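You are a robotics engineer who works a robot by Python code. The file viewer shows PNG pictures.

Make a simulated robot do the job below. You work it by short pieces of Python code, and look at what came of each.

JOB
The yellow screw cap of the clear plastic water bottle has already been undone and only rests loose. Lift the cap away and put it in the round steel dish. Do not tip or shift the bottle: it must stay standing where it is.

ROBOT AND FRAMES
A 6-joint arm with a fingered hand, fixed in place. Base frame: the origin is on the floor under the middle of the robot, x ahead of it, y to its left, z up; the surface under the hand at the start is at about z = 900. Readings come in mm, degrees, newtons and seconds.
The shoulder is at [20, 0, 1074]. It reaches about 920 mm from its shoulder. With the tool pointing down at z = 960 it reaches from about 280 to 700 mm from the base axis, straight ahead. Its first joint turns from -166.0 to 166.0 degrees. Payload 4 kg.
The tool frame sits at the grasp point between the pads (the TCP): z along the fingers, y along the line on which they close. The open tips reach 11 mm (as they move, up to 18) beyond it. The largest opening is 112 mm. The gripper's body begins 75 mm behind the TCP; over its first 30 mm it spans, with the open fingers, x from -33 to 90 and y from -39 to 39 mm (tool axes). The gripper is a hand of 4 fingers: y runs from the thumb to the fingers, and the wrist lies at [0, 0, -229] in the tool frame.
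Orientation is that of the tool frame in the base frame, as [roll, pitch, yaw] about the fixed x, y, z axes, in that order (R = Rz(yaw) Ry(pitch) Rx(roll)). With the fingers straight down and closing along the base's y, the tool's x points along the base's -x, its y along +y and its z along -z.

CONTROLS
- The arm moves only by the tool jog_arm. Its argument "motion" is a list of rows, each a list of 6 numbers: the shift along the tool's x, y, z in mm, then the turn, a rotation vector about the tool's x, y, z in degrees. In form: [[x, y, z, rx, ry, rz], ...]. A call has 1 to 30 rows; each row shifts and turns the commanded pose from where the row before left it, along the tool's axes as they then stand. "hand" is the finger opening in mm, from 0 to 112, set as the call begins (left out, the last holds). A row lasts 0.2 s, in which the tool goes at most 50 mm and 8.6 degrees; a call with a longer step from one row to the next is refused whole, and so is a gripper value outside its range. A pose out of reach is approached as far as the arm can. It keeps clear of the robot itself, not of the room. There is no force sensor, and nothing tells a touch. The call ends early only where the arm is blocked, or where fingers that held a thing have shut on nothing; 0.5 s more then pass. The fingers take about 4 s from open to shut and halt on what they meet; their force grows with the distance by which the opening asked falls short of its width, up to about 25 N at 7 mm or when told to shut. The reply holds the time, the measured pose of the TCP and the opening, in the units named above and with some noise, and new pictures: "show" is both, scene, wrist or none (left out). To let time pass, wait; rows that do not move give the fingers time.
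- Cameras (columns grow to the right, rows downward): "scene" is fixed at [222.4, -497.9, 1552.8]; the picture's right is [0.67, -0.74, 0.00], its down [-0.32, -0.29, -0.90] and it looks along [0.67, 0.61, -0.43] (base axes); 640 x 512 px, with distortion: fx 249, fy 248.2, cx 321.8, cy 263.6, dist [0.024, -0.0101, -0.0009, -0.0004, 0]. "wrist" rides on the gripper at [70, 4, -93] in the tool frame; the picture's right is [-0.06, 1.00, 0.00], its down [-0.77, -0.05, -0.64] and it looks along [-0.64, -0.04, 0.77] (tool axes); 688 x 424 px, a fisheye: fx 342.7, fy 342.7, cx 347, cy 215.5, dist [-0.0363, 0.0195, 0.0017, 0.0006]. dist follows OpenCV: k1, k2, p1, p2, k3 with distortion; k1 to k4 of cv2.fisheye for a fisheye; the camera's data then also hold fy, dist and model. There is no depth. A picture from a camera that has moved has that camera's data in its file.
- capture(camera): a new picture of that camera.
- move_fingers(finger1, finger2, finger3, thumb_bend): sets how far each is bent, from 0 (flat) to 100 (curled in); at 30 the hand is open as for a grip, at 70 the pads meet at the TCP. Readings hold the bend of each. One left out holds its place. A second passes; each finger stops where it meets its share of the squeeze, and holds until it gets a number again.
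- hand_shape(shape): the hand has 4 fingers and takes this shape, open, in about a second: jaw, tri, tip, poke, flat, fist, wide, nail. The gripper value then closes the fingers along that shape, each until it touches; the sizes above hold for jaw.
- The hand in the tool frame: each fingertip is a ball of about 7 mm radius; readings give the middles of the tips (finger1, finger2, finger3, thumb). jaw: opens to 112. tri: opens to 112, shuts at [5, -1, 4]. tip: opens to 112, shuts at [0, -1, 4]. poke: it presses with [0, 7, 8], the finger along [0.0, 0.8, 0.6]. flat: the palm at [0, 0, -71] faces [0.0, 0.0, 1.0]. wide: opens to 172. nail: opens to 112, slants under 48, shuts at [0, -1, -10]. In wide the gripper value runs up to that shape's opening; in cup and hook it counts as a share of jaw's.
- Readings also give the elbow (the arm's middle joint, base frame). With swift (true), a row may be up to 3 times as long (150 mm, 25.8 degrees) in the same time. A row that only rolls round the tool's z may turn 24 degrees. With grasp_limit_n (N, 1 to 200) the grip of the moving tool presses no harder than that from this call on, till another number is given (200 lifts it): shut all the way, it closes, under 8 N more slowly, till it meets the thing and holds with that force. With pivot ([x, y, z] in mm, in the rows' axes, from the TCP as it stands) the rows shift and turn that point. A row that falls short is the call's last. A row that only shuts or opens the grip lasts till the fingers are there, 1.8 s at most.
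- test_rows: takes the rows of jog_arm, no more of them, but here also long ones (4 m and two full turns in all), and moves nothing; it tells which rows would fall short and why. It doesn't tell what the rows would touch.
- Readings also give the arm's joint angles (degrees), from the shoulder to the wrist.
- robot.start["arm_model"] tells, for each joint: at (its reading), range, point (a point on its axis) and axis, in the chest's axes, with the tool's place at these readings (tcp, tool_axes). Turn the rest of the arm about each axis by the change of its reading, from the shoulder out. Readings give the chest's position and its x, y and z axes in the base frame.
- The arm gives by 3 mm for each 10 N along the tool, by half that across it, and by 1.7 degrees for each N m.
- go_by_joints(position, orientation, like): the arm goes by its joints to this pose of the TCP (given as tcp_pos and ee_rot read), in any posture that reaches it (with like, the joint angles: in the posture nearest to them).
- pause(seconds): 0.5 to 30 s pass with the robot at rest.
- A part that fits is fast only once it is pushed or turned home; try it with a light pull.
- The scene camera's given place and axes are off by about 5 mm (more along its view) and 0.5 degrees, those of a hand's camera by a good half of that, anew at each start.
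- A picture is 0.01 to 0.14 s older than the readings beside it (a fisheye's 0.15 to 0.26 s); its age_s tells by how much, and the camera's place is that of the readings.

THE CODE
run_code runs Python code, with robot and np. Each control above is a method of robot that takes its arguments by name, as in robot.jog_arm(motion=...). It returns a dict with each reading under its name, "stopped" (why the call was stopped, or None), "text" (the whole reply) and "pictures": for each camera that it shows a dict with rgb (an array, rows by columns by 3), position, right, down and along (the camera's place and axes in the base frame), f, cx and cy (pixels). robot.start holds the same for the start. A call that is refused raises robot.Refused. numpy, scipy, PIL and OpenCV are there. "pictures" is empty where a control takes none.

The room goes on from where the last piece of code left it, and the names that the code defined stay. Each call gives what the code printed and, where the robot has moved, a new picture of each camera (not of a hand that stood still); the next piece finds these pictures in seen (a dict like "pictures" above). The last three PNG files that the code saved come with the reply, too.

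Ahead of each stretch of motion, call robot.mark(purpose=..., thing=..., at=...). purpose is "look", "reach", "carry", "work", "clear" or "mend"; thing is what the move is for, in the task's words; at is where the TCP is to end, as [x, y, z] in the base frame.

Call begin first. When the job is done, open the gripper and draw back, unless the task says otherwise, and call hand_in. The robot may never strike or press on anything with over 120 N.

Request:
begin()

```text
The code runs in /workdir/runs/start0.
t: 0.0
tcp_pos: [341.8, 276.8, 1219.7]
ee_rot: [-179.9, 0.0, 180.0]
width: 112.0
shape: jaw
bend: [30.0, 30.0, 30.0, 30.0]
fingertips: [[18.6, 62.2, 4.6], [0.0, 62.0, 5.0], [-19.1, 61.1, 4.7], [0.7, -64.1, 3.1]]
joint angles: [-40.7, 12.5, 0.0, 84.0, -0.4, 83.5, -49.0]
elbow: [110.9, 80.5, 1443.6]
chest position: [0.8, 0.3, 1074.0]
chest axes: [[1.0, 0.0, 0.0], [0.0, 1.0, 0.0], [0.0, 0.0, 1.0]]
at 0 s; pictures: scene, wrist
```

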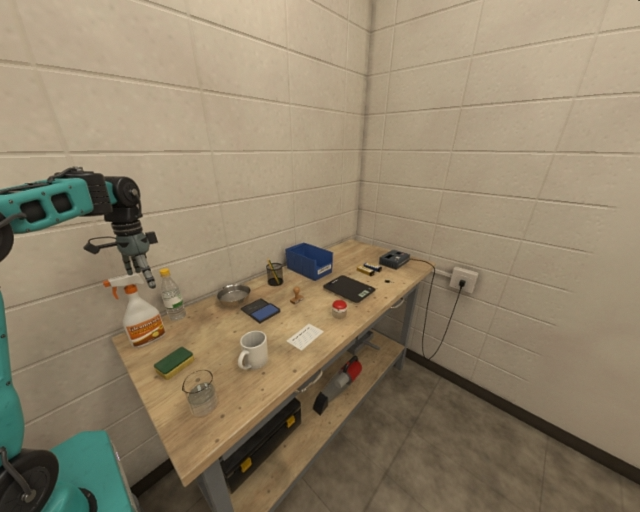

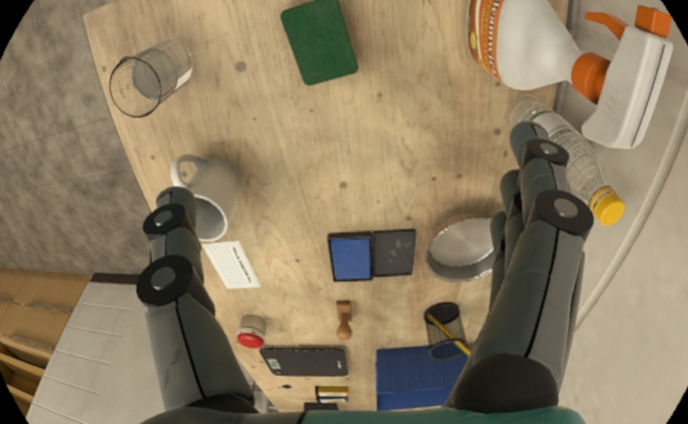

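```python
import cv2
from PIL import Image
s=robot.start
print(s.keys())
for k,v in s.items():
    if k not in('pictures','text'): print(k,v)
for c,p in s['pictures'].items():
    print(c,{k:v for k,v in p.items() if k!='rgb'})
def crop(p,box,sc,name):
    im=Image.fromarray(p['rgb']).crop(box)
    im=im.resize((im.width*sc,im.height*sc),Image.BICUBIC); im.save(name)
crop(s['pictures']['scene'],(80,220,300,380),5,'a.png')
crop(s['pictures']['wrist'],(400,0,688,300),4,'b.png')
```

```text
dict_keys(['stopped', 'text', 't', 'tcp_pos', 'ee_rot', 'width', 'shape', 'bend', 'fingertips', 'joint angles', 'elbow', 'chest position', 'chest axes', 'pictures', 'arm_model'])
stopped None
t 0.0
tcp_pos [341.8, 276.8, 1219.7]
ee_rot [-179.9, 0.0, 180.0]
width 112.0
shape jaw
bend [30.0, 30.0, 30.0, 30.0]
fingertips [[18.6, 62.2, 4.6], [0.0, 62.0, 5.0], [-19.1, 61.1, 4.7], [0.7, -64.1, 3.1]]
joint angles [-40.7, 12.5, 0.0, 84.0, -0.4, 83.5, -49.0]
elbow [110.9, 80.5, 1443.6]
chest position [0.8, 0.3, 1074.0]
chest axes [[1.0, 0.0, 0.0], [0.0, 1.0, 0.0], [0.0, 0.0, 1.0]]
arm_model {'at': [-40.68, 12.49, 0.0, 83.98, -0.37, 83.54, -48.96], 'range': [[-164.0, 164.0], [-84.0, 118.0], [0.0, 0.0], [2.0, 147.0], [-84.0, 84.0], [-115.0, 115.0], [-172.0, 172.0]], 'point': [[20.0, 0.0, -164.7], [20.0, 0.0, 0.0], [39.1, 16.4, 113.8], [111.3, 78.5, 371.2], [283.2, 226.2, 383.0], [341.4, 276.9, 374.2], [341.4, 276.9, 304.2]], 'axis': [[0.0, 0.0, -1.0], [-0.6518, 0.7584, 0.0], [0.0, 0.0, 0.0], [-0.6518, 0.7584, 0.0], [-0.0855, -0.0735, -0.9936], [-0.6566, 0.7542, 0.0007], [-0.0006, 0.0004, -1.0]], 'slides': [False, False, False, False, False, False, False], 'tcp': [341.3, 277.0, 145.5], 'tool_axes': [[-1.0, 0.0, 0.0006], [0.0, 1.0, 0.0004], [-0.0006, 0.0004, -1.0]]}
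scene {'position': array([ 222.4, -497.9, 1552.8]), 'right': array([ 0.6731, -0.7395,  0.    ]), 'down': array([-0.3167, -0.2882, -0.9037]), 'along': array([ 0.6683,  0.6083, -0.4282]), 'f': 249.0, 'cx': 321.8, 'cy': 263.6, 'fy': 248.2, 'dist': array([ 0.024 , -0.0101, -0.0009, -0.0004,  0.    ]), 'model': 'radial', 'age_s': 0.039}
wrist {'position': array([ 269.8,  280.9, 1313.2]), 'right': array([6.35e-02, 9.98e-01, 9.00e-04]), 'down': array([ 0.7649, -0.0492,  0.6423]), 'along': array([ 0.6411, -0.04  , -0.7665]), 'f': 342.7, 'cx': 347.0, 'cy': 215.5, 'fy': 342.7, 'dist': array([-0.0363,  0.0195,  0.0017,  0.0006]), 'model': 'fisheye', 'age_s': 0.242}
at 0 s; pictures: a.png, b.png
```

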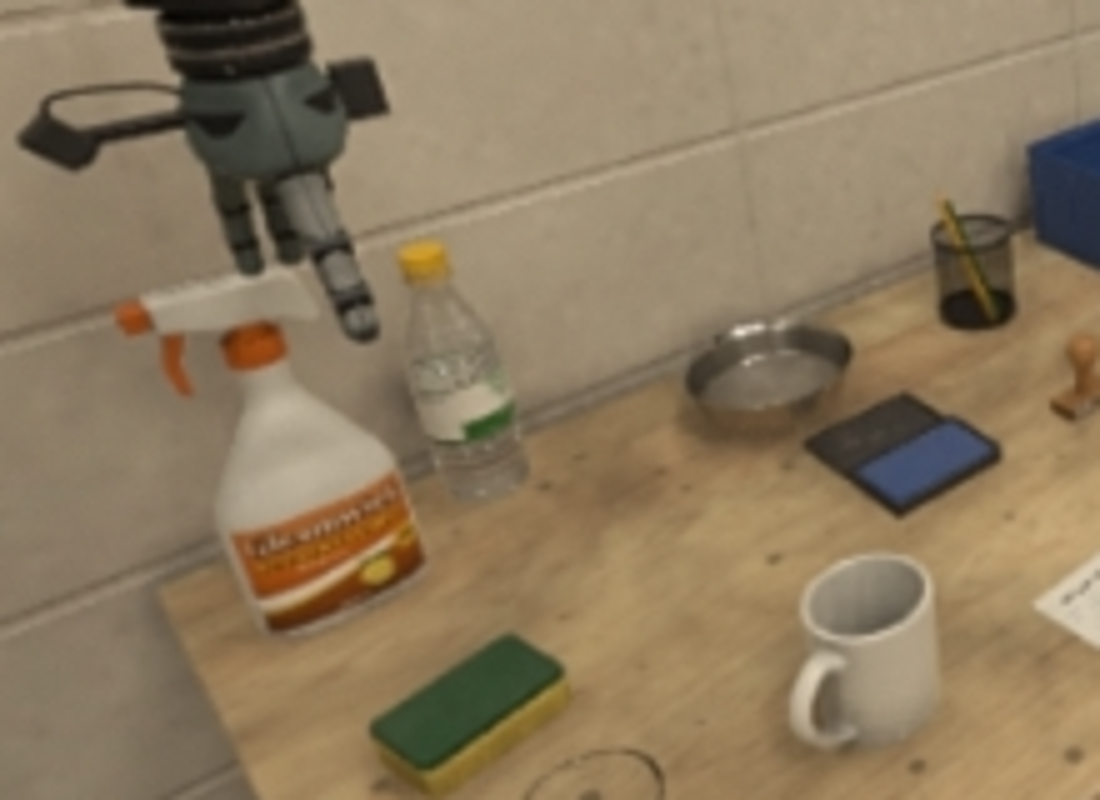

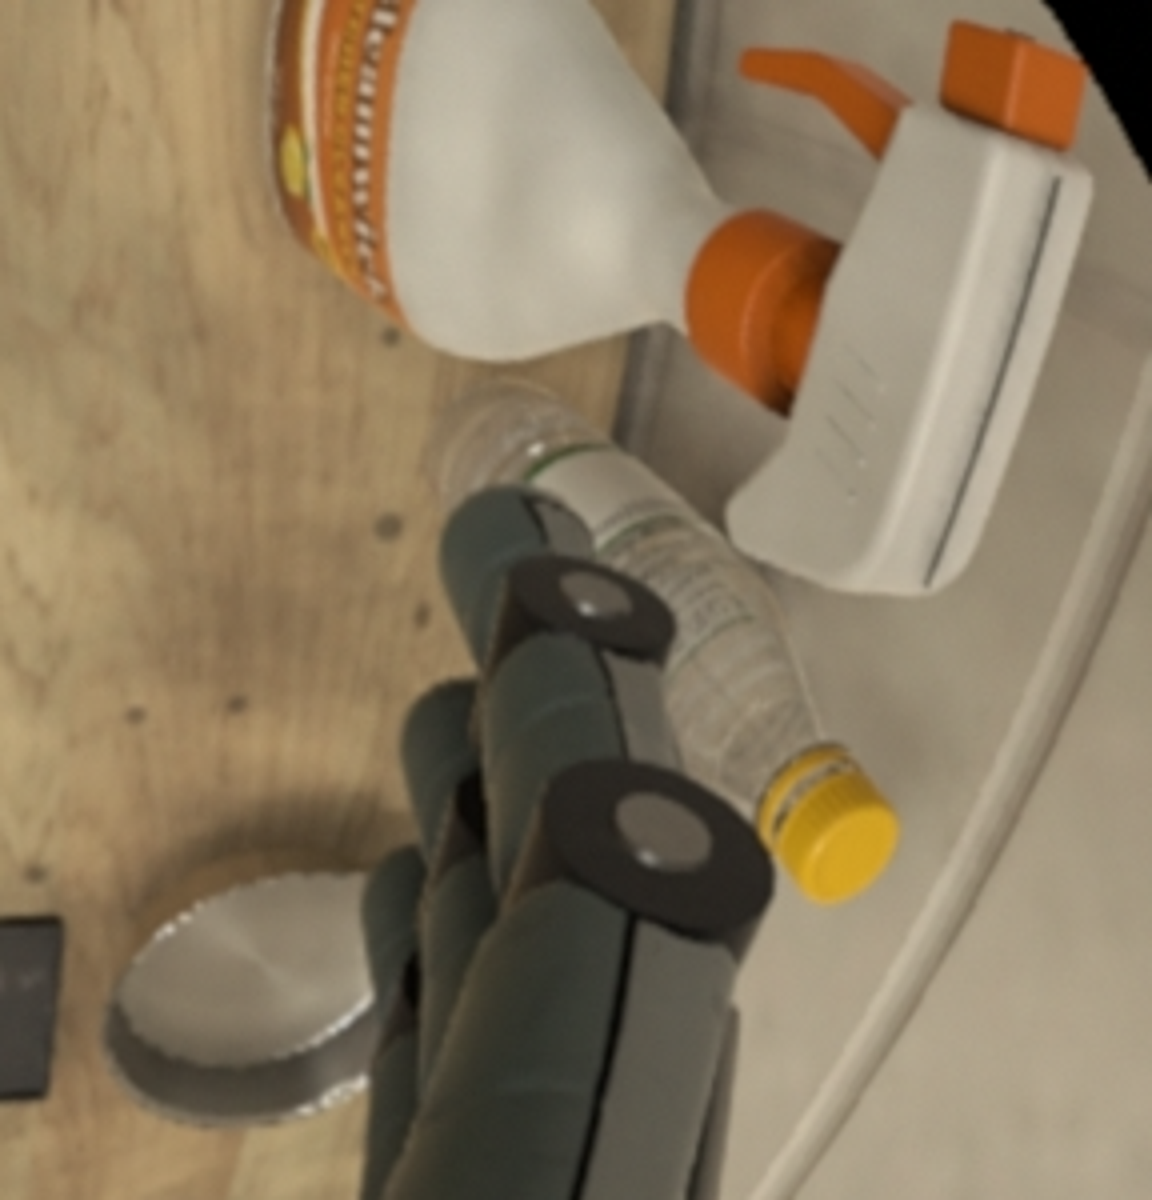

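```python
def K(p): return np.array([[p['f'],0,p['cx']],[0,p['fy'],p['cy']],[0,0,1.]])
def Rc(p): return np.array([p['right'],p['down'],p['along']]).T
def ray(p,u,v):
    pt=np.array([[[u,v]]],float)
    if p['model']=='fisheye':
        # own inversion
        x=(u-p['cx'])/p['f'];y=(v-p['cy'])/p['fy'];td=np.hypot(x,y);k=p['dist'];t=td
        for i in range(30):
            f=t*(1+k[0]*t**2+k[1]*t**4+k[2]*t**6+k[3]*t**8)-td
            df=1+3*k[0]*t**2+5*k[1]*t**4+7*k[2]*t**6+9*k[3]*t**8
            t-=f/df
        d=np.array([np.sin(t)*x/td,np.sin(t)*y/td,np.cos(t)])
    else:
        n=cv2.undistortPoints(pt,K(p),p['dist'])[0,0]; d=np.array([n[0],n[1],1.])
    d=Rc(p)@d
    return np.array(p['position'],float),d/np.linalg.norm(d)
def proj(p,X):
    X=np.atleast_2d(np.array(X,float)); c=(X-p['position'])@Rc(p)
    if p['model']=='fisheye':
        r=np.hypot(c[:,0],c[:,1]);t=np.arctan2(r,c[:,2]);k=p['dist']
        td=t*(1+k[0]*t**2+k[1]*t**4+k[2]*t**6+k[3]*t**8)
        return np.c_[p['cx']+p['f']*td*c[:,0]/r,p['cy']+p['fy']*td*c[:,1]/r]
    return cv2.projectPoints(c,np.zeros(3),np.zeros(3),K(p),p['dist'])[0][:,0]
def tri(*rs):
    A=np.zeros((3,3));b=np.zeros(3)
    for o,d in rs:
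        M=np.eye(3)-np.outer(d,d);A+=M;b+=M@o
    X=np.linalg.solve(A,b)
    return X.round(1),[round(float(np.linalg.norm(np.cross(X-o,d))),1) for o,d in rs]
def onz(p,u,v,z):
    o,d=ray(p,u,v);return (o+d*(z-o[2])/d[2]).round(1)
S0=s['pictures']['scene'];W0=s['pictures']['wrist']
def sa(x,y): return (80+(x+.5)/5-.5,220+(y+.5)/5-.5)
def wb(x,y): return (400+(x+.5)/4-.5,(y+.5)/4-.5)
print('cap top',tri(ray(S0,*sa(423,251)),ray(W0,*wb(848,855))))
print('spray nozzle',tri(ray(S0,*sa(133,317)),ray(W0,*wb(1015,85))))
print('spray back',tri(ray(S0,*sa(318,315)),ray(W0,*wb(735,535))))
print('spray back top',tri(ray(S0,*sa(290,265)),ray(W0,*wb(928,585))))
print('trigger',tri(ray(S0,*sa(188,392)),ray(W0,*wb(745,63))))
print('bottle base',tri(ray(S0,*sa(487,475)),ray(W0,*wb(505,450))))
print('knot',tri(ray(S0,*sa(774,558)),ray(W0,343,185)))
print('knot',tri(ray(S0,*sa(545,485)),ray(W0,*wb(388,526))))
print('inkpad',tri(ray(S0,*sa(900,510)),ray(W0,329,234)))
print('inkpad',tri(ray(S0,*sa(806,442)),ray(W0,415,230)))
print('dish',tri(ray(S0,*sa(768,365)),ray(W0,*wb(270,1000))))
print('table corner',onz(S0,*sa(158,590),900),onz(S0,*sa(600,410),900),onz(S0,352,239,900),onz(S0,183,485,900),onz(W0,83,15,900),onz(W0,*wb(680,0),900),onz(W0,*wb(615,430),900))
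crop(S0,(140,255,200,330),12,'a.png')
crop(S0,(205,270,265,320),14,'b.png')
crop(W0,(575,175,635,235),14,'c.png')
```

```text
cap top (array([ 449.9,  525.8, 1117.5]), [2.2, 2.2])
spray nozzle (array([ 271.7,  440.1, 1169.4]), [3.4, 3.4])
spray back (array([ 360.8,  440.5, 1131.7]), [2.4, 2.4])
spray back top (array([ 357.3,  467.9, 1158.6]), [5.3, 5.3])
trigger (array([ 281.7,  436.9, 1111.1]), [3.4, 3.4])
bottle base (array([441.6, 516.5, 913.7]), [5.0, 5.0])
knot (array([553.9, 257.7, 906.5]), [1.4, 1.4])
knot (array([472.8, 477.5, 907.8]), [2.7, 2.7])
inkpad (array([647.9, 228.7, 910.3]), [3.1, 3.1])
inkpad (array([648.8, 368.6, 909.4]), [2.7, 2.7])
dish (array([667. , 452.8, 944.2]), [2.8, 2.8])
table corner [234.5 573.6 900. ] [558.8 569.1 900. ] [1728.1  556.7  900. ] [232.5 -92.4 900. ] [230.8 -82.1 900. ] [270.7 569.5 900. ] [430.9 569.4 900. ]
at 0 s; pictures: a.png, b.png, c.png
```

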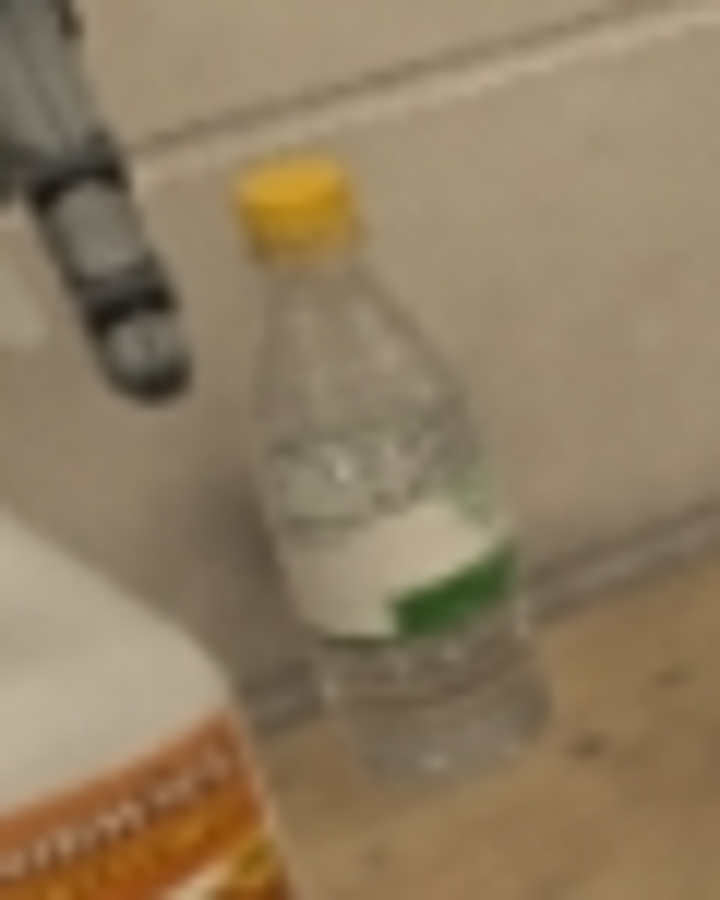

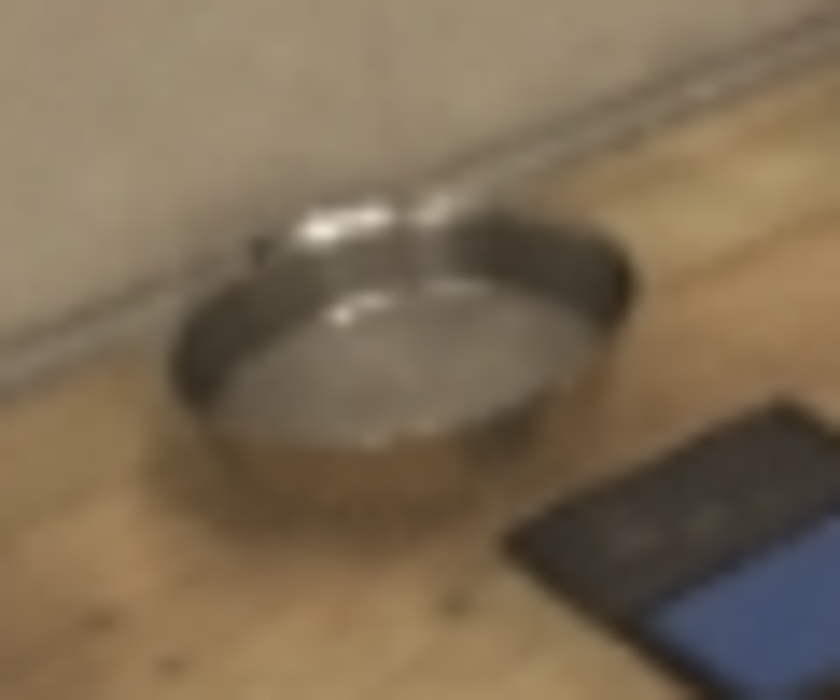

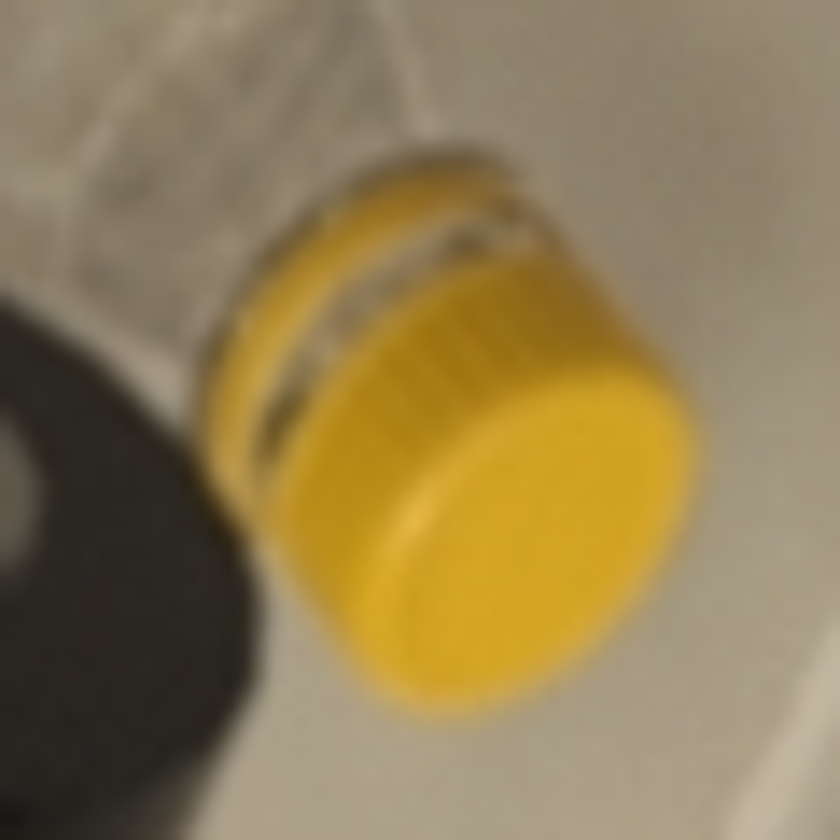

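```python
from scipy.spatial.transform import Rotation as Rot, Slerp
from scipy.optimize import least_squares
from PIL import ImageDraw
am=s['arm_model']; chest=np.array([0,0,1074.])
def fk(q):
    T=np.eye(4);pts=[]
    for i in range(7):
        a=np.array(am['axis'][i]);p=np.array(am['point'][i])
        pts.append((T@np.r_[p,1])[:3]+chest)
        if np.linalg.norm(a)<.5: continue
        R=Rot.from_rotvec(a/np.linalg.norm(a)*np.radians(q[i]-am['at'][i])).as_matrix()
        M=np.eye(4);M[:3,:3]=R;M[:3,3]=p-R@p;T=T@M
    return (T@np.r_[am['tcp'],1])[:3]+chest,T[:3,:3]@np.array(am['tool_axes']).T,np.array(pts)
def ik(P,R,q0=None):
    q0=np.array(am['at'] if q0 is None else q0,float);idx=[0,1,3,4,5,6]
    def f(x):
        q=q0.copy();q[idx]=x;p,r,_=fk(q)
        return np.r_[p-P,200*Rot.from_matrix(r@R.T).as_rotvec()]
    rg=np.array(am['range'])[idx]
    r=least_squares(f,q0[idx],bounds=(rg[:,0],rg[:,1]));q=q0.copy();q[idx]=r.x
    return q.round(1),round(float(np.linalg.norm(r.fun)),2)
def Rtool(az,t):
    a,t=np.radians([az,t]);h=np.array([np.cos(a),np.sin(a),0]);u=np.array([0,0,1.])
    z=h*np.sin(t)-u*np.cos(t);x=h*np.cos(t)+u*np.sin(t);return np.c_[x,np.cross(z,x),z]
for az in (70,80,90):
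  for t in (25,35,40,45):
    print('cap',az,t,ik(np.array([450,522,1115.]),Rtool(az,t)),ik(np.array([450,522,1150.]),Rtool(az,t)))
for az in (35,45,55,65):
  for t in (35,40,45):
    print('dish',az,t,ik(np.array([667,455,918.]),Rtool(az,t),[-35,60,0,40,0,40,150]))
# hand overlay in the scene picture
R0=Rot.from_euler('xyz',s['ee_rot'],degrees=True).as_matrix();P0=np.array(s['tcp_pos'])
def overlay(p,box,sc,pts,name,col='red',r=2):
    im=Image.fromarray(p['rgb']).crop(box);im=im.resize((im.width*sc,im.height*sc),Image.BICUBIC);d=ImageDraw.Draw(im)
    for u,v in proj(p,pts):
        x=(u+.5-box[0])*sc-.5;y=(v+.5-box[1])*sc-.5;d.ellipse([x-r,y-r,x+r,y+r],fill=col)
    im.save(name)
pts=np.array(s['fingertips']+[[70,4,-93],[0,0,0],[0,0,-75],[0,0,-116],[0,0,-229],[-33,0,-116],[-70,0,-116]])@R0.T+P0
overlay(S0,(60,160,200,310),7,pts,'a.png',r=4)
```

```text
cap 70 25 (array([-45. ,  41.7,   0. ,  58.7, -18.3,  55.3,  82.3]), 0.0) (array([-44.4,  42.1,   0. ,  51.2, -22.9,  62. ,  87. ]), 0.0)
cap 70 35 (array([-43.4,  36.4,   0. ,  72.7, -18.8,  37.3,  79.4]), 0.0) (array([-43.2,  35.6,   0. ,  67.5, -20.7,  43. ,  82. ]), 0.0)
cap 70 40 (array([-42.5,  34.6,   0. ,  78.4, -19.8,  28.8,  78.1]), 0.0) (array([-42.3,  33.4,   0. ,  73.8, -21.2,  34.2,  80.4]), 0.0)
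cap 70 45 (array([-41.6,  33.4,   0. ,  83.6, -21. ,  20.4,  76.7]), 0.0) (array([-41.5,  31.8,   0. ,  79.4, -22. ,  25.7,  78.9]), 0.0)
cap 80 25 (array([-42.2,  44.6,   0. ,  53.2, -29.8,  58.5,  80.9]), 0.0) (array([-40.8,  47.9,   0. ,  39.3, -43.3,  67.1,  94.5]), 0.0)
cap 80 35 (array([-40.1,  39.2,   0. ,  67.6, -29.2,  41. ,  75.7]), 0.0) (array([-39.7,  38.9,   0. ,  61.5, -32.7,  46.6,  80.2]), 0.0)
cap 80 40 (array([-39. ,  37.6,   0. ,  73.3, -30.2,  32.9,  73.8]), 0.0) (array([-38.7,  36.7,   0. ,  68. , -32.7,  38.1,  77.6]), 0.0)
cap 80 45 (array([-37.8,  36.5,   0. ,  78.3, -31.7,  25. ,  71.9]), 0.0) (array([-37.5,  35.2,   0. ,  73.7, -33.5,  30. ,  75.4]), 0.0)
cap 90 25 (array([-38.7,  53.2,   0. ,  35.1, -54.3,  66. ,  93.3]), 0.1) (array([-38.9,  50.2,   0. ,  35.4, -53.7,  66.6,  93.9]), 9.83)
cap 90 35 (array([-37.2,  43.7,   0. ,  59.2, -41.2,  46.1,  75.1]), 0.0) (array([-36.5,  44.9,   0. ,  49.8, -48.5,  52. ,  83.9]), 0.0)
cap 90 40 (array([-35.9,  42. ,   0. ,  65.1, -41.6,  38.4,  72.3]), 0.0) (array([-35.5,  42.1,   0. ,  58.1, -46.2,  43.5,  78.6]), 0.0)
cap 90 45 (array([-34.6,  41. ,   0. ,  70. , -42.8,  31.1,  69.8]), 0.0) (array([-34.2,  40.4,   0. ,  64.3, -46. ,  35.7,  75.1]), 0.0)
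dish 35 35 (array([-35.2,  66.1,   0. ,  48.6,   0.1,  30.3,  90.1]), 0.0)
dish 35 40 (array([-35.2,  63.7,   0. ,  56.6,   0.1,  19.8,  90.1]), 0.0)
dish 35 45 (array([-35.2,  62.2,   0. ,  62.9,   0.1,  10. ,  90.1]), 0.0)
dish 45 35 (array([-32.2,  66.8,   0. ,  46.9,  -8.6,  31.6,  84. ]), 0.0)
dish 45 40 (array([-31.8,  64.4,   0. ,  55. ,  -9.1,  21.1,  83.1]), 0.0)
dish 45 45 (array([-31.4,  62.9,   0. ,  61.3,  -9.8,  11.4,  82.3]), 0.0)
dish 55 35 (array([-29.3,  69.5,   0. ,  41.2, -17.9,  35.8,  79.1]), 0.0)
dish 55 40 (array([-28.6,  66.7,   0. ,  50. , -18.4,  25.2,  77.3]), 0.0)
dish 55 45 (array([-27.9,  65.1,   0. ,  56.4, -19.6,  15.8,  75.6]), 0.0)
dish 65 35 (array([-26.2,  77.1,   0. ,  23.9, -31.1,  46. ,  80.1]), 0.0)
dish 65 40 (array([-25.6,  71.6,   0. ,  39.1, -29. ,  32.8,  74.5]), 0.0)
dish 65 45 (array([-24.7,  69.5,   0. ,  46.8, -29.9,  23.3,  71.8]), 0.0)
at 0 s; pictures: a.png
```

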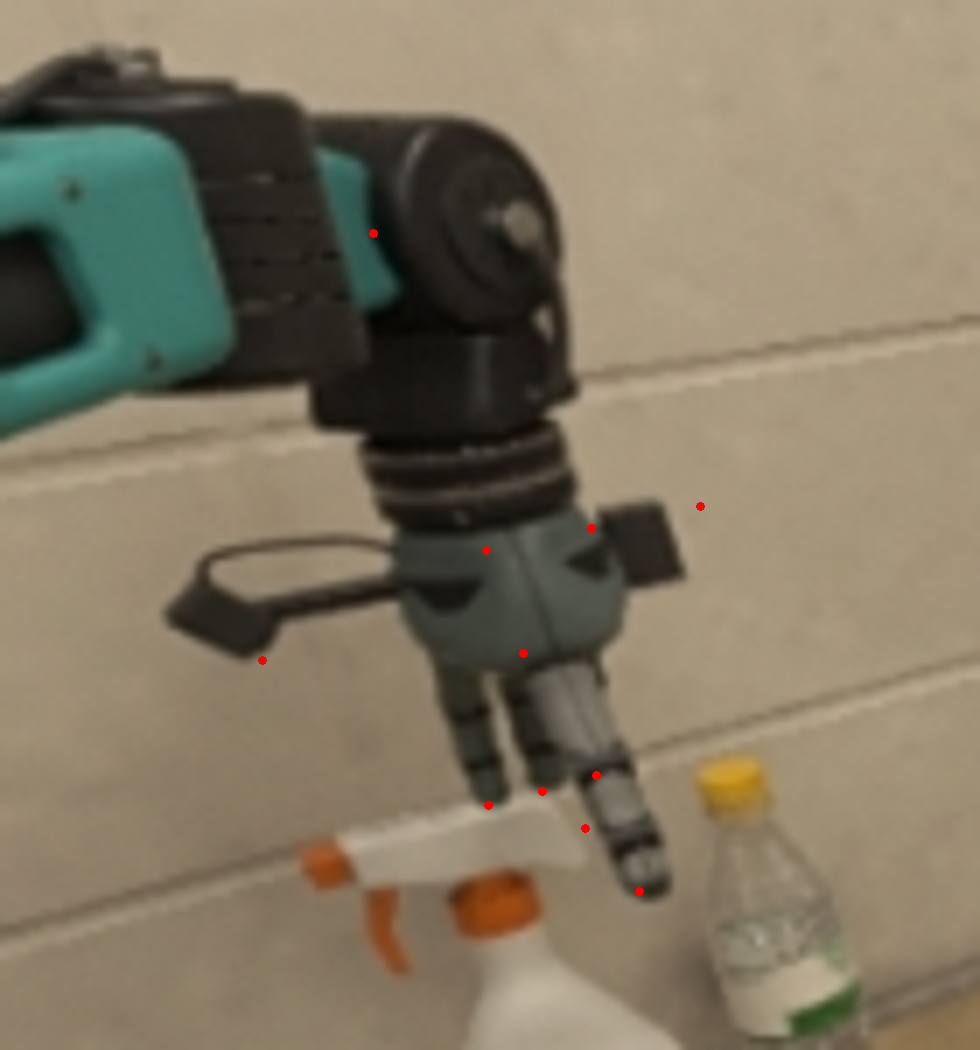

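```python
# correct the scene camera by the offset seen at the fingertips
Sc=dict(S0);Sc['cx']=S0['cx']+0.4;Sc['cy']=S0['cy']-2.4
print('cap top',tri(ray(Sc,140+293/12-.5,255+182/12-.5),ray(W0,575+535/14-.5,175+545/14-.5)))
print('knot',tri(ray(Sc,*sa(774,558)),ray(W0,343,185)),tri(ray(Sc,*sa(545,485)),ray(W0,*wb(388,526))))
print('spray nozzle',tri(ray(Sc,*sa(133,317)),ray(W0,*wb(1015,85))))
print('spray back',tri(ray(Sc,*sa(318,315)),ray(W0,*wb(735,535))),tri(ray(Sc,*sa(290,265)),ray(W0,*wb(928,585))))
def yz(r1,r2):
    (o1,d1),(o2,d2)=r1,r2
    t=np.linalg.solve(np.c_[d1[1:],-d2[1:]],o2[1:]-o1[1:]);return (o1+t[0]*d1)[1:]
print('wall joint',yz(ray(Sc,*sa(600,170)),ray(W0,*wb(985,830))))
def pose(r): return np.array(r['tcp_pos'],float),Rot.from_euler('xyz',r['ee_rot'],degrees=True).as_matrix()
def rows_of(P,R,path):
    rows=[]
    for p,r in path:
        rows.append([*(R.T@(p-P)),*np.degrees(Rot.from_matrix(R.T@r).as_rotvec())]);P,R=p,r
    return np.round(rows,3).tolist()
def bez(ctrl,Ra,Rb,n,rs=(0,1),ease=True):
    from math import comb
    ctrl=np.array(ctrl,float);m=len(ctrl)-1;sl=Slerp([0,1],Rot.from_matrix([Ra,Rb]));out=[]
    for i in range(1,n+1):
        u=i/n
        if ease: u=0.4*u+0.6*(3*u*u-2*u**3)
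        p=sum(comb(m,k)*u**k*(1-u)**(m-k)*ctrl[k] for k in range(m+1))
        out.append((p,sl(np.clip((u-rs[0])/(rs[1]-rs[0]),0,1)).as_matrix()))
    return out
Rg=Rtool(83,35)
cap=np.array([452,528,1112.])
pre=cap-75*Rg[:,2]
path=bez([P0,[420,320,1228],pre-70*Rg[:,2],pre],R0,Rg,17)
rows=rows_of(P0,R0,path)
def boxpts(a,b,n=5): return np.array(np.meshgrid(*[np.linspace(a[i],b[i],n) for i in range(3)])).reshape(3,-1).T
hand=np.vstack([boxpts([-27,-72,-75],[27,93,11]),boxpts([-60,-40,-125],[100,40,-75]),boxpts([-50,-50,-270],[50,50,-125])])
spray=np.vstack([boxpts([255,425,1100],[372,485,1175],10),boxpts([265,415,900],[395,500,1060],10)])
from scipy.spatial import cKDTree
tr=cKDTree(spray)
for (p,r),row in zip(path,rows):
    H=hand@r.T+p;print(p.round(0),round(tr.query(H)[0].min()),H[:,1].max().round(),round(np.linalg.norm(row[:3]),1),round(np.linalg.norm(row[3:]),1))
print(robot.test_rows(motion=rows)['text'])
```

```text
cap top (array([ 448.6,  528.3, 1112.4]), [2.5, 2.5])
knot (array([553.4, 256.9, 900.2]), [2.6, 2.6]) (array([473.4, 481.3, 897.3]), [1.4, 1.4])
spray nozzle (array([ 270.5,  455.9, 1155.5]), [2.3, 2.3])
spray back (array([ 361.2,  446.2, 1123.1]), [1.0, 1.0]) (array([ 358.1,  475.8, 1149.6]), [1.7, 1.7])
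wall joint [ 590.90865997 1106.96244202]
[ 349.  281. 1220.] 62 375.0 7.9 3.0
[ 357.  287. 1221.] 58 383.0 10.8 4.1
[ 368.  296. 1222.] 54 393.0 13.4 5.1
[ 378.  307. 1223.] 52 404.0 15.6 5.9
[ 389.  320. 1224.] 59 417.0 17.5 6.6
[ 400.  336. 1224.] 64 431.0 19.0 7.1
[ 409.  354. 1224.] 67 445.0 20.1 7.5
[ 418.  373. 1222.] 61 459.0 20.7 7.7
[ 425.  392. 1220.] 50 471.0 20.6 7.8
[ 431.  411. 1216.] 41 482.0 19.9 7.7
[ 436.  428. 1211.] 26 493.0 18.7 7.5
[ 440.  444. 1205.] 11 504.0 17.1 7.1
[ 442.  457. 1199.] 3 511.0 15.1 6.6
[ 444.  468. 1192.] 4 516.0 13.0 5.9
[ 445.  476. 1185.] 2 519.0 10.8 5.1
[ 446.  482. 1178.] 4 525.0 8.6 4.1
[ 447.  485. 1173.] 1 529.0 6.2 3.0
would fall short: row 3, 4, 5, 6, 7, 8 (row 3: the arm can't take that pose from this posture; short by 10.0 mm and 4.0 degrees; another posture of the arm reaches the last pose)
fingertips at the last pose, as now bent (base frame): [[510.0, 496.0, 1181.0], [508.0, 481.0, 1170.0], [506.0, 466.0, 1159.0], [383.0, 495.0, 1172.0]]
at 0 s; pictures: scene, wrist
```

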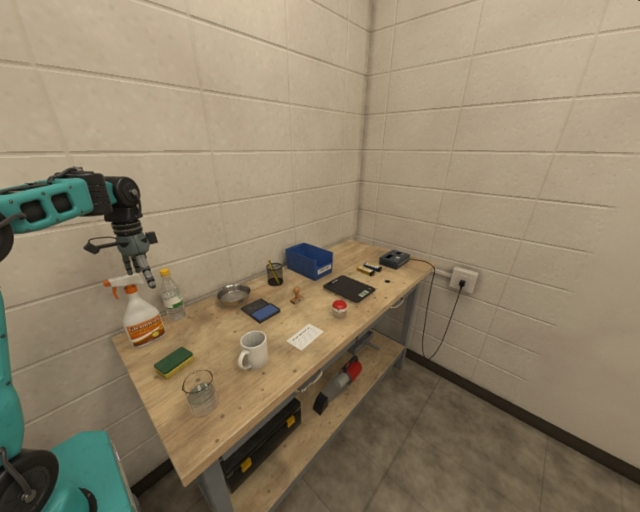

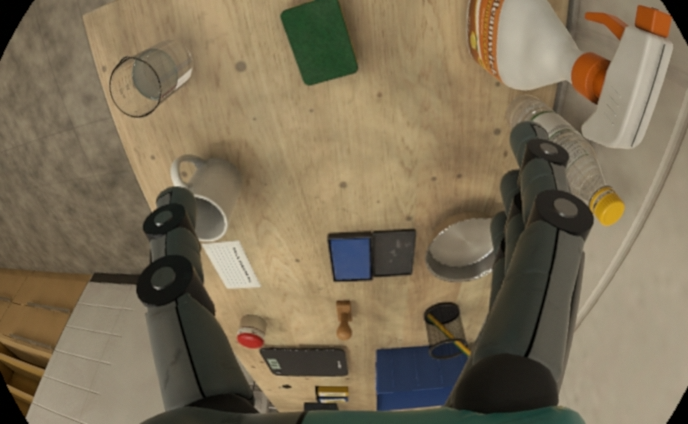

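```python
cap=np.array([449,527,1112.])
Rg=Rtool(85,36)
pre=cap-75*Rg[:,2]+[3,0,0]
q0=np.array(am['at']);q1,_=ik(pre,Rg);print(q1)
n=17
base=bez([P0,[425,315,1222],pre-70*Rg[:,2]+[5,0,-10],pre],R0,Rg,n)
path=[];q=q0
for i,(p,_) in enumerate(base):
    u=(i+1)/n;u=0.4*u+0.6*(3*u*u-2*u**3)
    r=Rot.from_matrix(fk(q0+(q1-q0)*u)[1]).as_matrix() if i<n-1 else Rg
    path.append((p,r))
rows=rows_of(P0,R0,path)
for i,((p,r),row) in enumerate(zip(path,rows)):
    w=max(50,112-28*0.2*i)
    hand=np.vstack([boxpts([-10,-max(w/2+16,55),-75],[10,0,15]),boxpts([-27,0,-75],[27,93,15]),boxpts([-60,-40,-125],[100,40,-75]),boxpts([-50,-50,-270],[50,50,-125])])
    q,e=ik(p,r,q)
    H=hand@r.T+p;print(p.round(0),round(tr.query(H)[0].min()),round(np.linalg.norm(row[:3]),1),round(np.linalg.norm(row[3:]),1),q,e)
print(robot.test_rows(motion=rows)['text'])
```

```text
[-34.5  35.7   0.   63.8 -42.1  47.4  79.1]
[ 349.  280. 1220.] 59 8.1 2.9 [-40.   13.1   0.   83.   -1.8  82.9 -45.5] 0.0
[ 358.  286. 1220.] 54 11.0 4.0 [-39.2  14.    0.   81.7  -4.   81.9 -40.3] 0.0
[ 369.  294. 1220.] 49 13.5 5.0 [-38.4  15.2   0.   80.1  -6.9  80.7 -33.6] 0.0
[ 381.  305. 1220.] 46 15.7 5.8 [-37.5  16.6   0.   78.2 -10.6  79.3 -25.4] 0.0
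[ 393.  318. 1220.] 54 17.6 6.5 [-36.8  18.3   0.   76.  -14.6  77.7 -16.1] 0.0
[ 404.  333. 1219.] 61 19.1 7.0 [-36.1  20.1   0.   73.5 -18.8  75.9  -6. ] 0.0
[ 414.  351. 1218.] 62 20.2 7.5 [-35.7  22.2   0.   71.  -22.9  73.9   4.6] 0.0
[ 423.  369. 1216.] 55 20.8 7.7 [-35.4  24.3   0.   68.5 -26.8  71.6  15.3] 0.0
[ 430.  388. 1213.] 52 20.7 7.9 [-35.3  26.4   0.   66.1 -30.2  69.2  25.8] 0.0
[ 436.  407. 1209.] 35 20.0 7.9 [-35.2  28.4   0.   64.2 -33.1  66.4  35.8] 0.0
[ 441.  425. 1205.] 19 18.7 7.8 [-35.2  30.2   0.   62.7 -35.5  63.5  45.1] 0.0
[ 444.  440. 1199.] 19 16.9 7.5 [-35.2  31.8   0.   61.9 -37.4  60.4  53.4] 0.0
[ 446.  454. 1194.] 20 14.8 7.0 [-35.1  33.    0.   61.6 -38.8  57.3  60.8] 0.0
[ 447.  465. 1188.] 21 12.5 6.4 [-35.   34.    0.   61.9 -40.   54.3  67. ] 0.0
[ 448.  473. 1182.] 22 10.2 5.5 [-34.8  34.8   0.   62.4 -40.9  51.5  72.2] 0.0
[ 448.  479. 1177.] 21 7.9 4.5 [-34.7  35.4   0.   63.1 -41.6  49.2  76.2] 0.0
[ 448.  483. 1173.] 21 5.6 3.4 [-34.5  35.7   0.   63.8 -42.1  47.4  79.1] 0.0
every row is in reach
fingertips at the last pose, as now bent (base frame): [[511.0, 496.0, 1180.0], [510.0, 481.0, 1169.0], [508.0, 466.0, 1158.0], [384.0, 491.0, 1171.0]]
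at 0 s; pictures: scene, wrist
```

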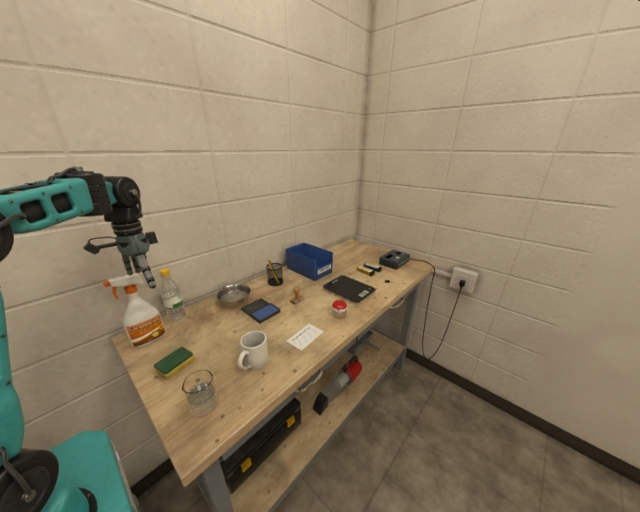

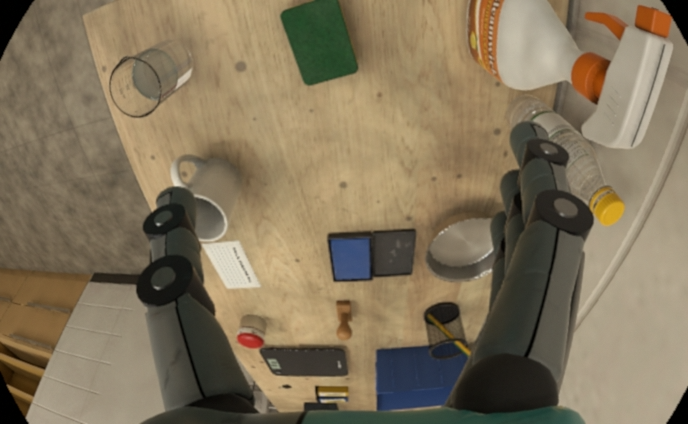

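```python
robot.mark(purpose="reach",thing="yellow screw cap",at=[449,524,1111])
r=robot.hand_shape(shape="tip");print(r['text'])
rs0=r
r=robot.jog_arm(motion=rows,hand=52);print(r['text'])
Pc,Rcmd=path[-1]
r1=r
c=robot.capture(camera="wrist");W1=c['pictures']['wrist'];print(c['text'])
S1=robot.capture(camera="scene")['pictures']['scene']
overlay(W1,(150,40,550,330),3,[cap],'a.png')
crop(S1,(80,190,280,350),5,'b.png')
```

```text
t: 0.9
tcp_pos: [341.8, 276.8, 1219.6]
ee_rot: [-179.9, 0.0, 180.0]
width: 112.0
shape: tip
bend: [3.0, 30.0, 3.0, 26.0]
fingertips: [[18.8, 84.9, -8.8], [0.0, 62.0, 5.0], [-18.4, 84.9, -9.3], [0.7, -64.1, 3.1]]
joint angles: [-40.7, 12.5, 0.0, 84.0, -0.4, 83.5, -48.9]
elbow: [110.7, 79.2, 1444.7]
chest position: [0.8, 0.3, 1074.0]
chest axes: [[1.0, 0.0, 0.0], [0.0, 1.0, 0.0], [0.0, 0.0, 1.0]]
t: 4.8
tcp_pos: [447.4, 482.4, 1173.4]
ee_rot: [-180.0, -36.0, 84.8]
width: 51.4
shape: tip
bend: [6.0, 52.0, 6.0, 52.0]
fingertips: [[18.7, 82.0, -7.0], [-0.2, 32.1, 3.8], [-19.9, 81.2, -7.4], [-0.1, -34.0, 2.9]]
joint angles: [-34.6, 35.5, 0.0, 64.2, -41.8, 47.3, 79.0]
elbow: [231.5, 145.7, 1372.7]
joints allow a turn about the tool's z of: [90.0, -250.0]
chest position: [0.8, 0.3, 1074.0]
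chest axes: [[1.0, 0.0, 0.0], [0.0, 1.0, 0.0], [0.0, 0.0, 1.0]]
taken
at 5 s; pictures: scene, wrist, a.png, b.png
```

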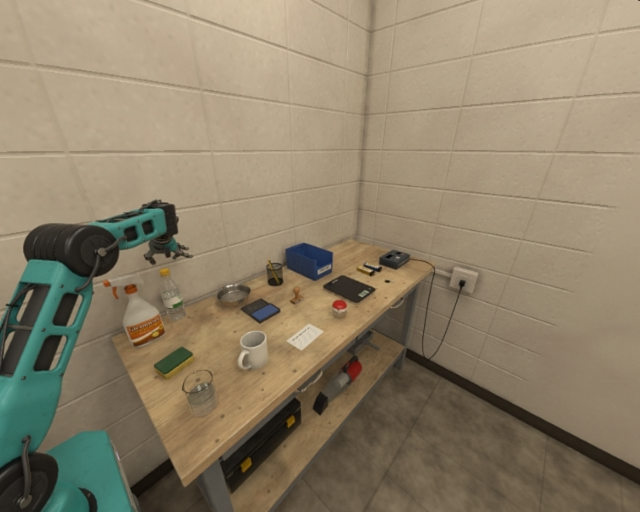

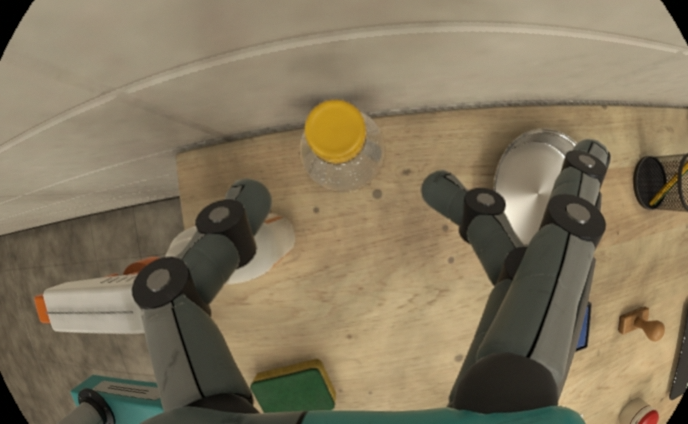

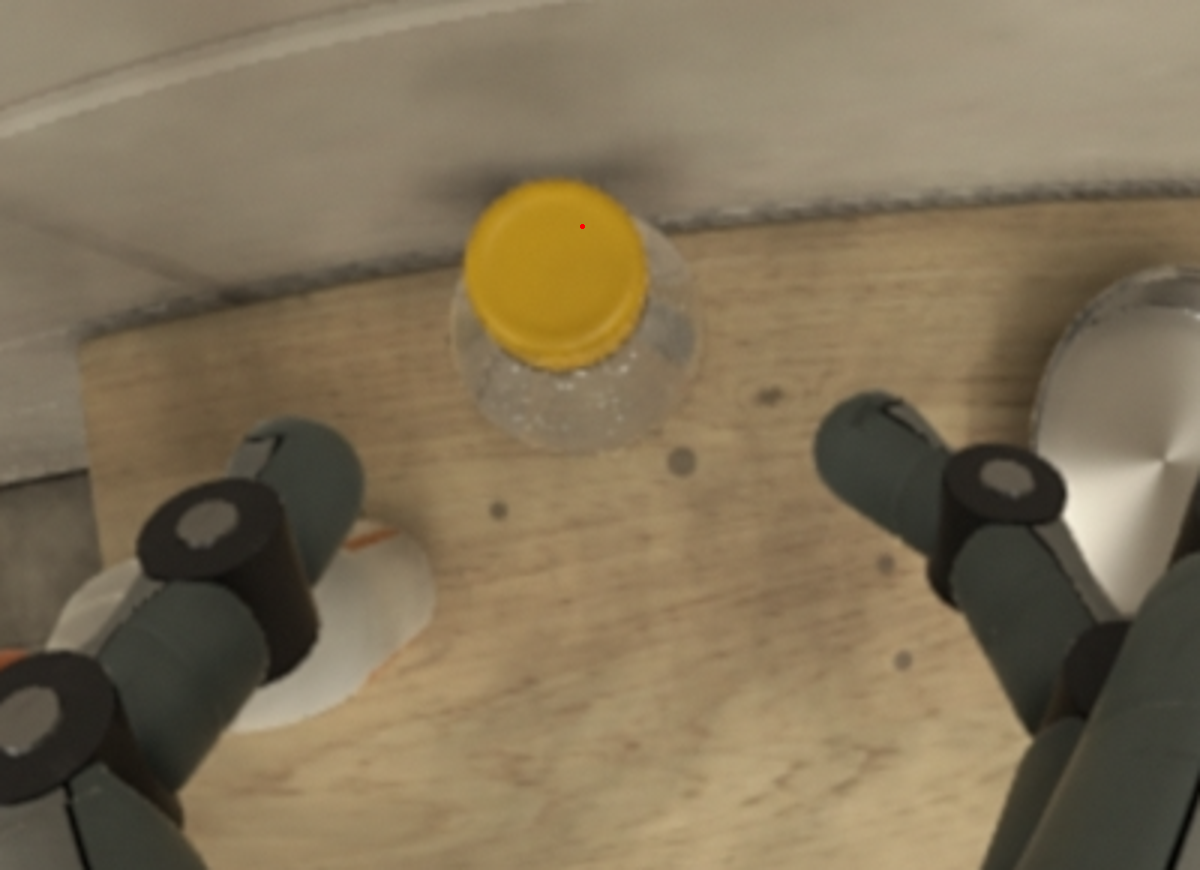

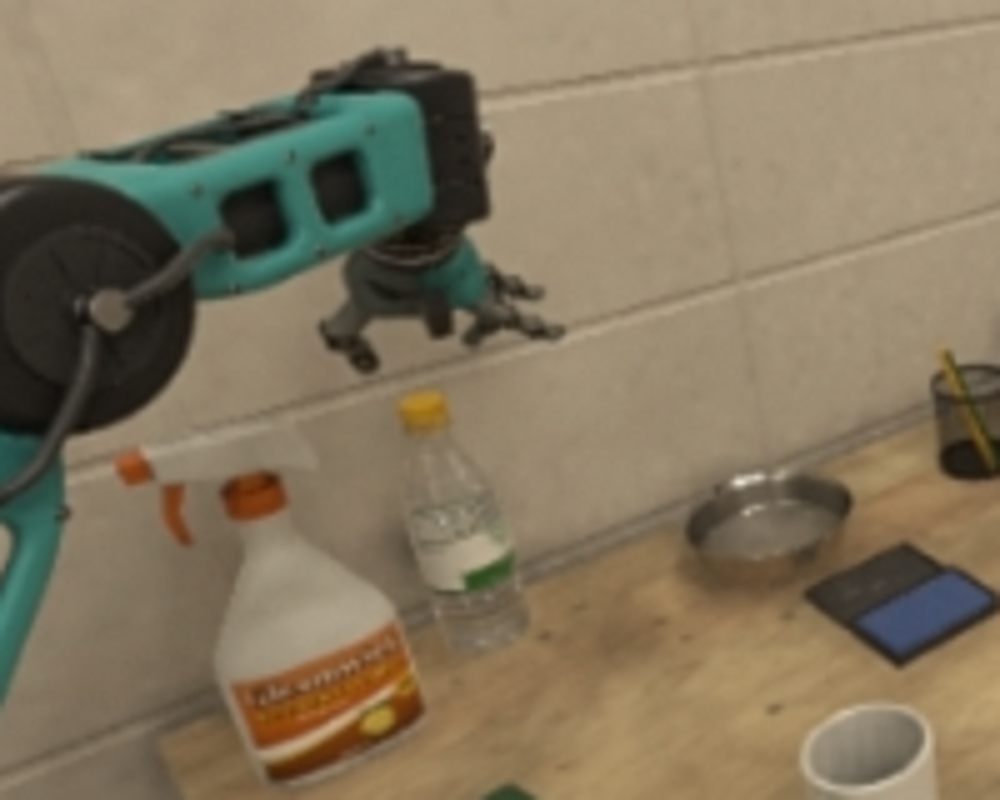

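```python
def wa(x,y): return (150+(x+.5)/3-.5,40+(y+.5)/3-.5)
print('cap',tri(ray(W0,575+535/14-.5,175+545/14-.5),ray(W1,*wa(555,264))))
for a,b in [((388,526),(681,461)),((391,336),(498,511)),((237,704),(886,564)),((136,715),(903,660)),((422,615),(769,396))]:
    print('knot',tri(ray(W0,*wb(*a)),ray(W1,*wa(*b))))
print('dish centre',tri(ray(W0,*wb(262,958)),ray(W1,*wa(1165,462))))
P1,R1=pose(r1)
print('cam in tool',R1.T@(W1['position']-P1),R0.T@(W0['position']-P0))
print(R1.T@Rc(W1)); print(R0.T@Rc(W0))
def sph(p,c,r=7,n=40):
    d=c-p['position'];L=np.linalg.norm(d);d/=L;a=np.cross(d,[1,0,0]);a/=np.linalg.norm(a);b=np.cross(d,a)
    t=np.linspace(0,2*np.pi,n,endpoint=False)[:,None]
    return c+r*(np.cos(t)*a+np.sin(t)*b)
tips=np.array(r1['fingertips'])@R1.T+P1
overlay(W1,(200,140,320,240),8,sph(W1,tips[3]),'a.png')
overlay(W1,(390,140,510,240),8,sph(W1,tips[1]),'b.png')
crop(W1,(285,85,395,195),9,'c.png')
```

```text
cap (array([ 443.4,  519.2, 1121.9]), [0.3, 0.3])
knot (array([471.3, 480. , 902.7]), [1.3, 1.3])
knot (array([400. , 470.9, 903.1]), [1.4, 1.4])
knot (array([544.9, 430.2, 904. ]), [1.0, 1.0])
knot (array([548. , 391.3, 904.3]), [1.2, 1.2])
knot (array([507.8, 500.1, 903.2]), [1.0, 1.0])
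dish centre (array([666.5, 455.6, 916.4]), [0.1, 0.1])
cam in tool [ 71.90713748   3.60298816 -93.11800071] [ 72.           3.93680555 -93.50701344]
[[-6.30007596e-02 -7.65147227e-01 -6.40804750e-01]
 [ 9.98062009e-01 -4.86928286e-02 -3.98200836e-02]
 [-6.56249983e-04 -6.42065939e-01  7.66664264e-01]]
[[-0.0635     -0.7649     -0.6411    ]
 [ 0.99799691 -0.05032095 -0.03866214]
 [-0.00264184 -0.64221315  0.76656865]]
at 5 s; pictures: a.png, b.png, c.png
```

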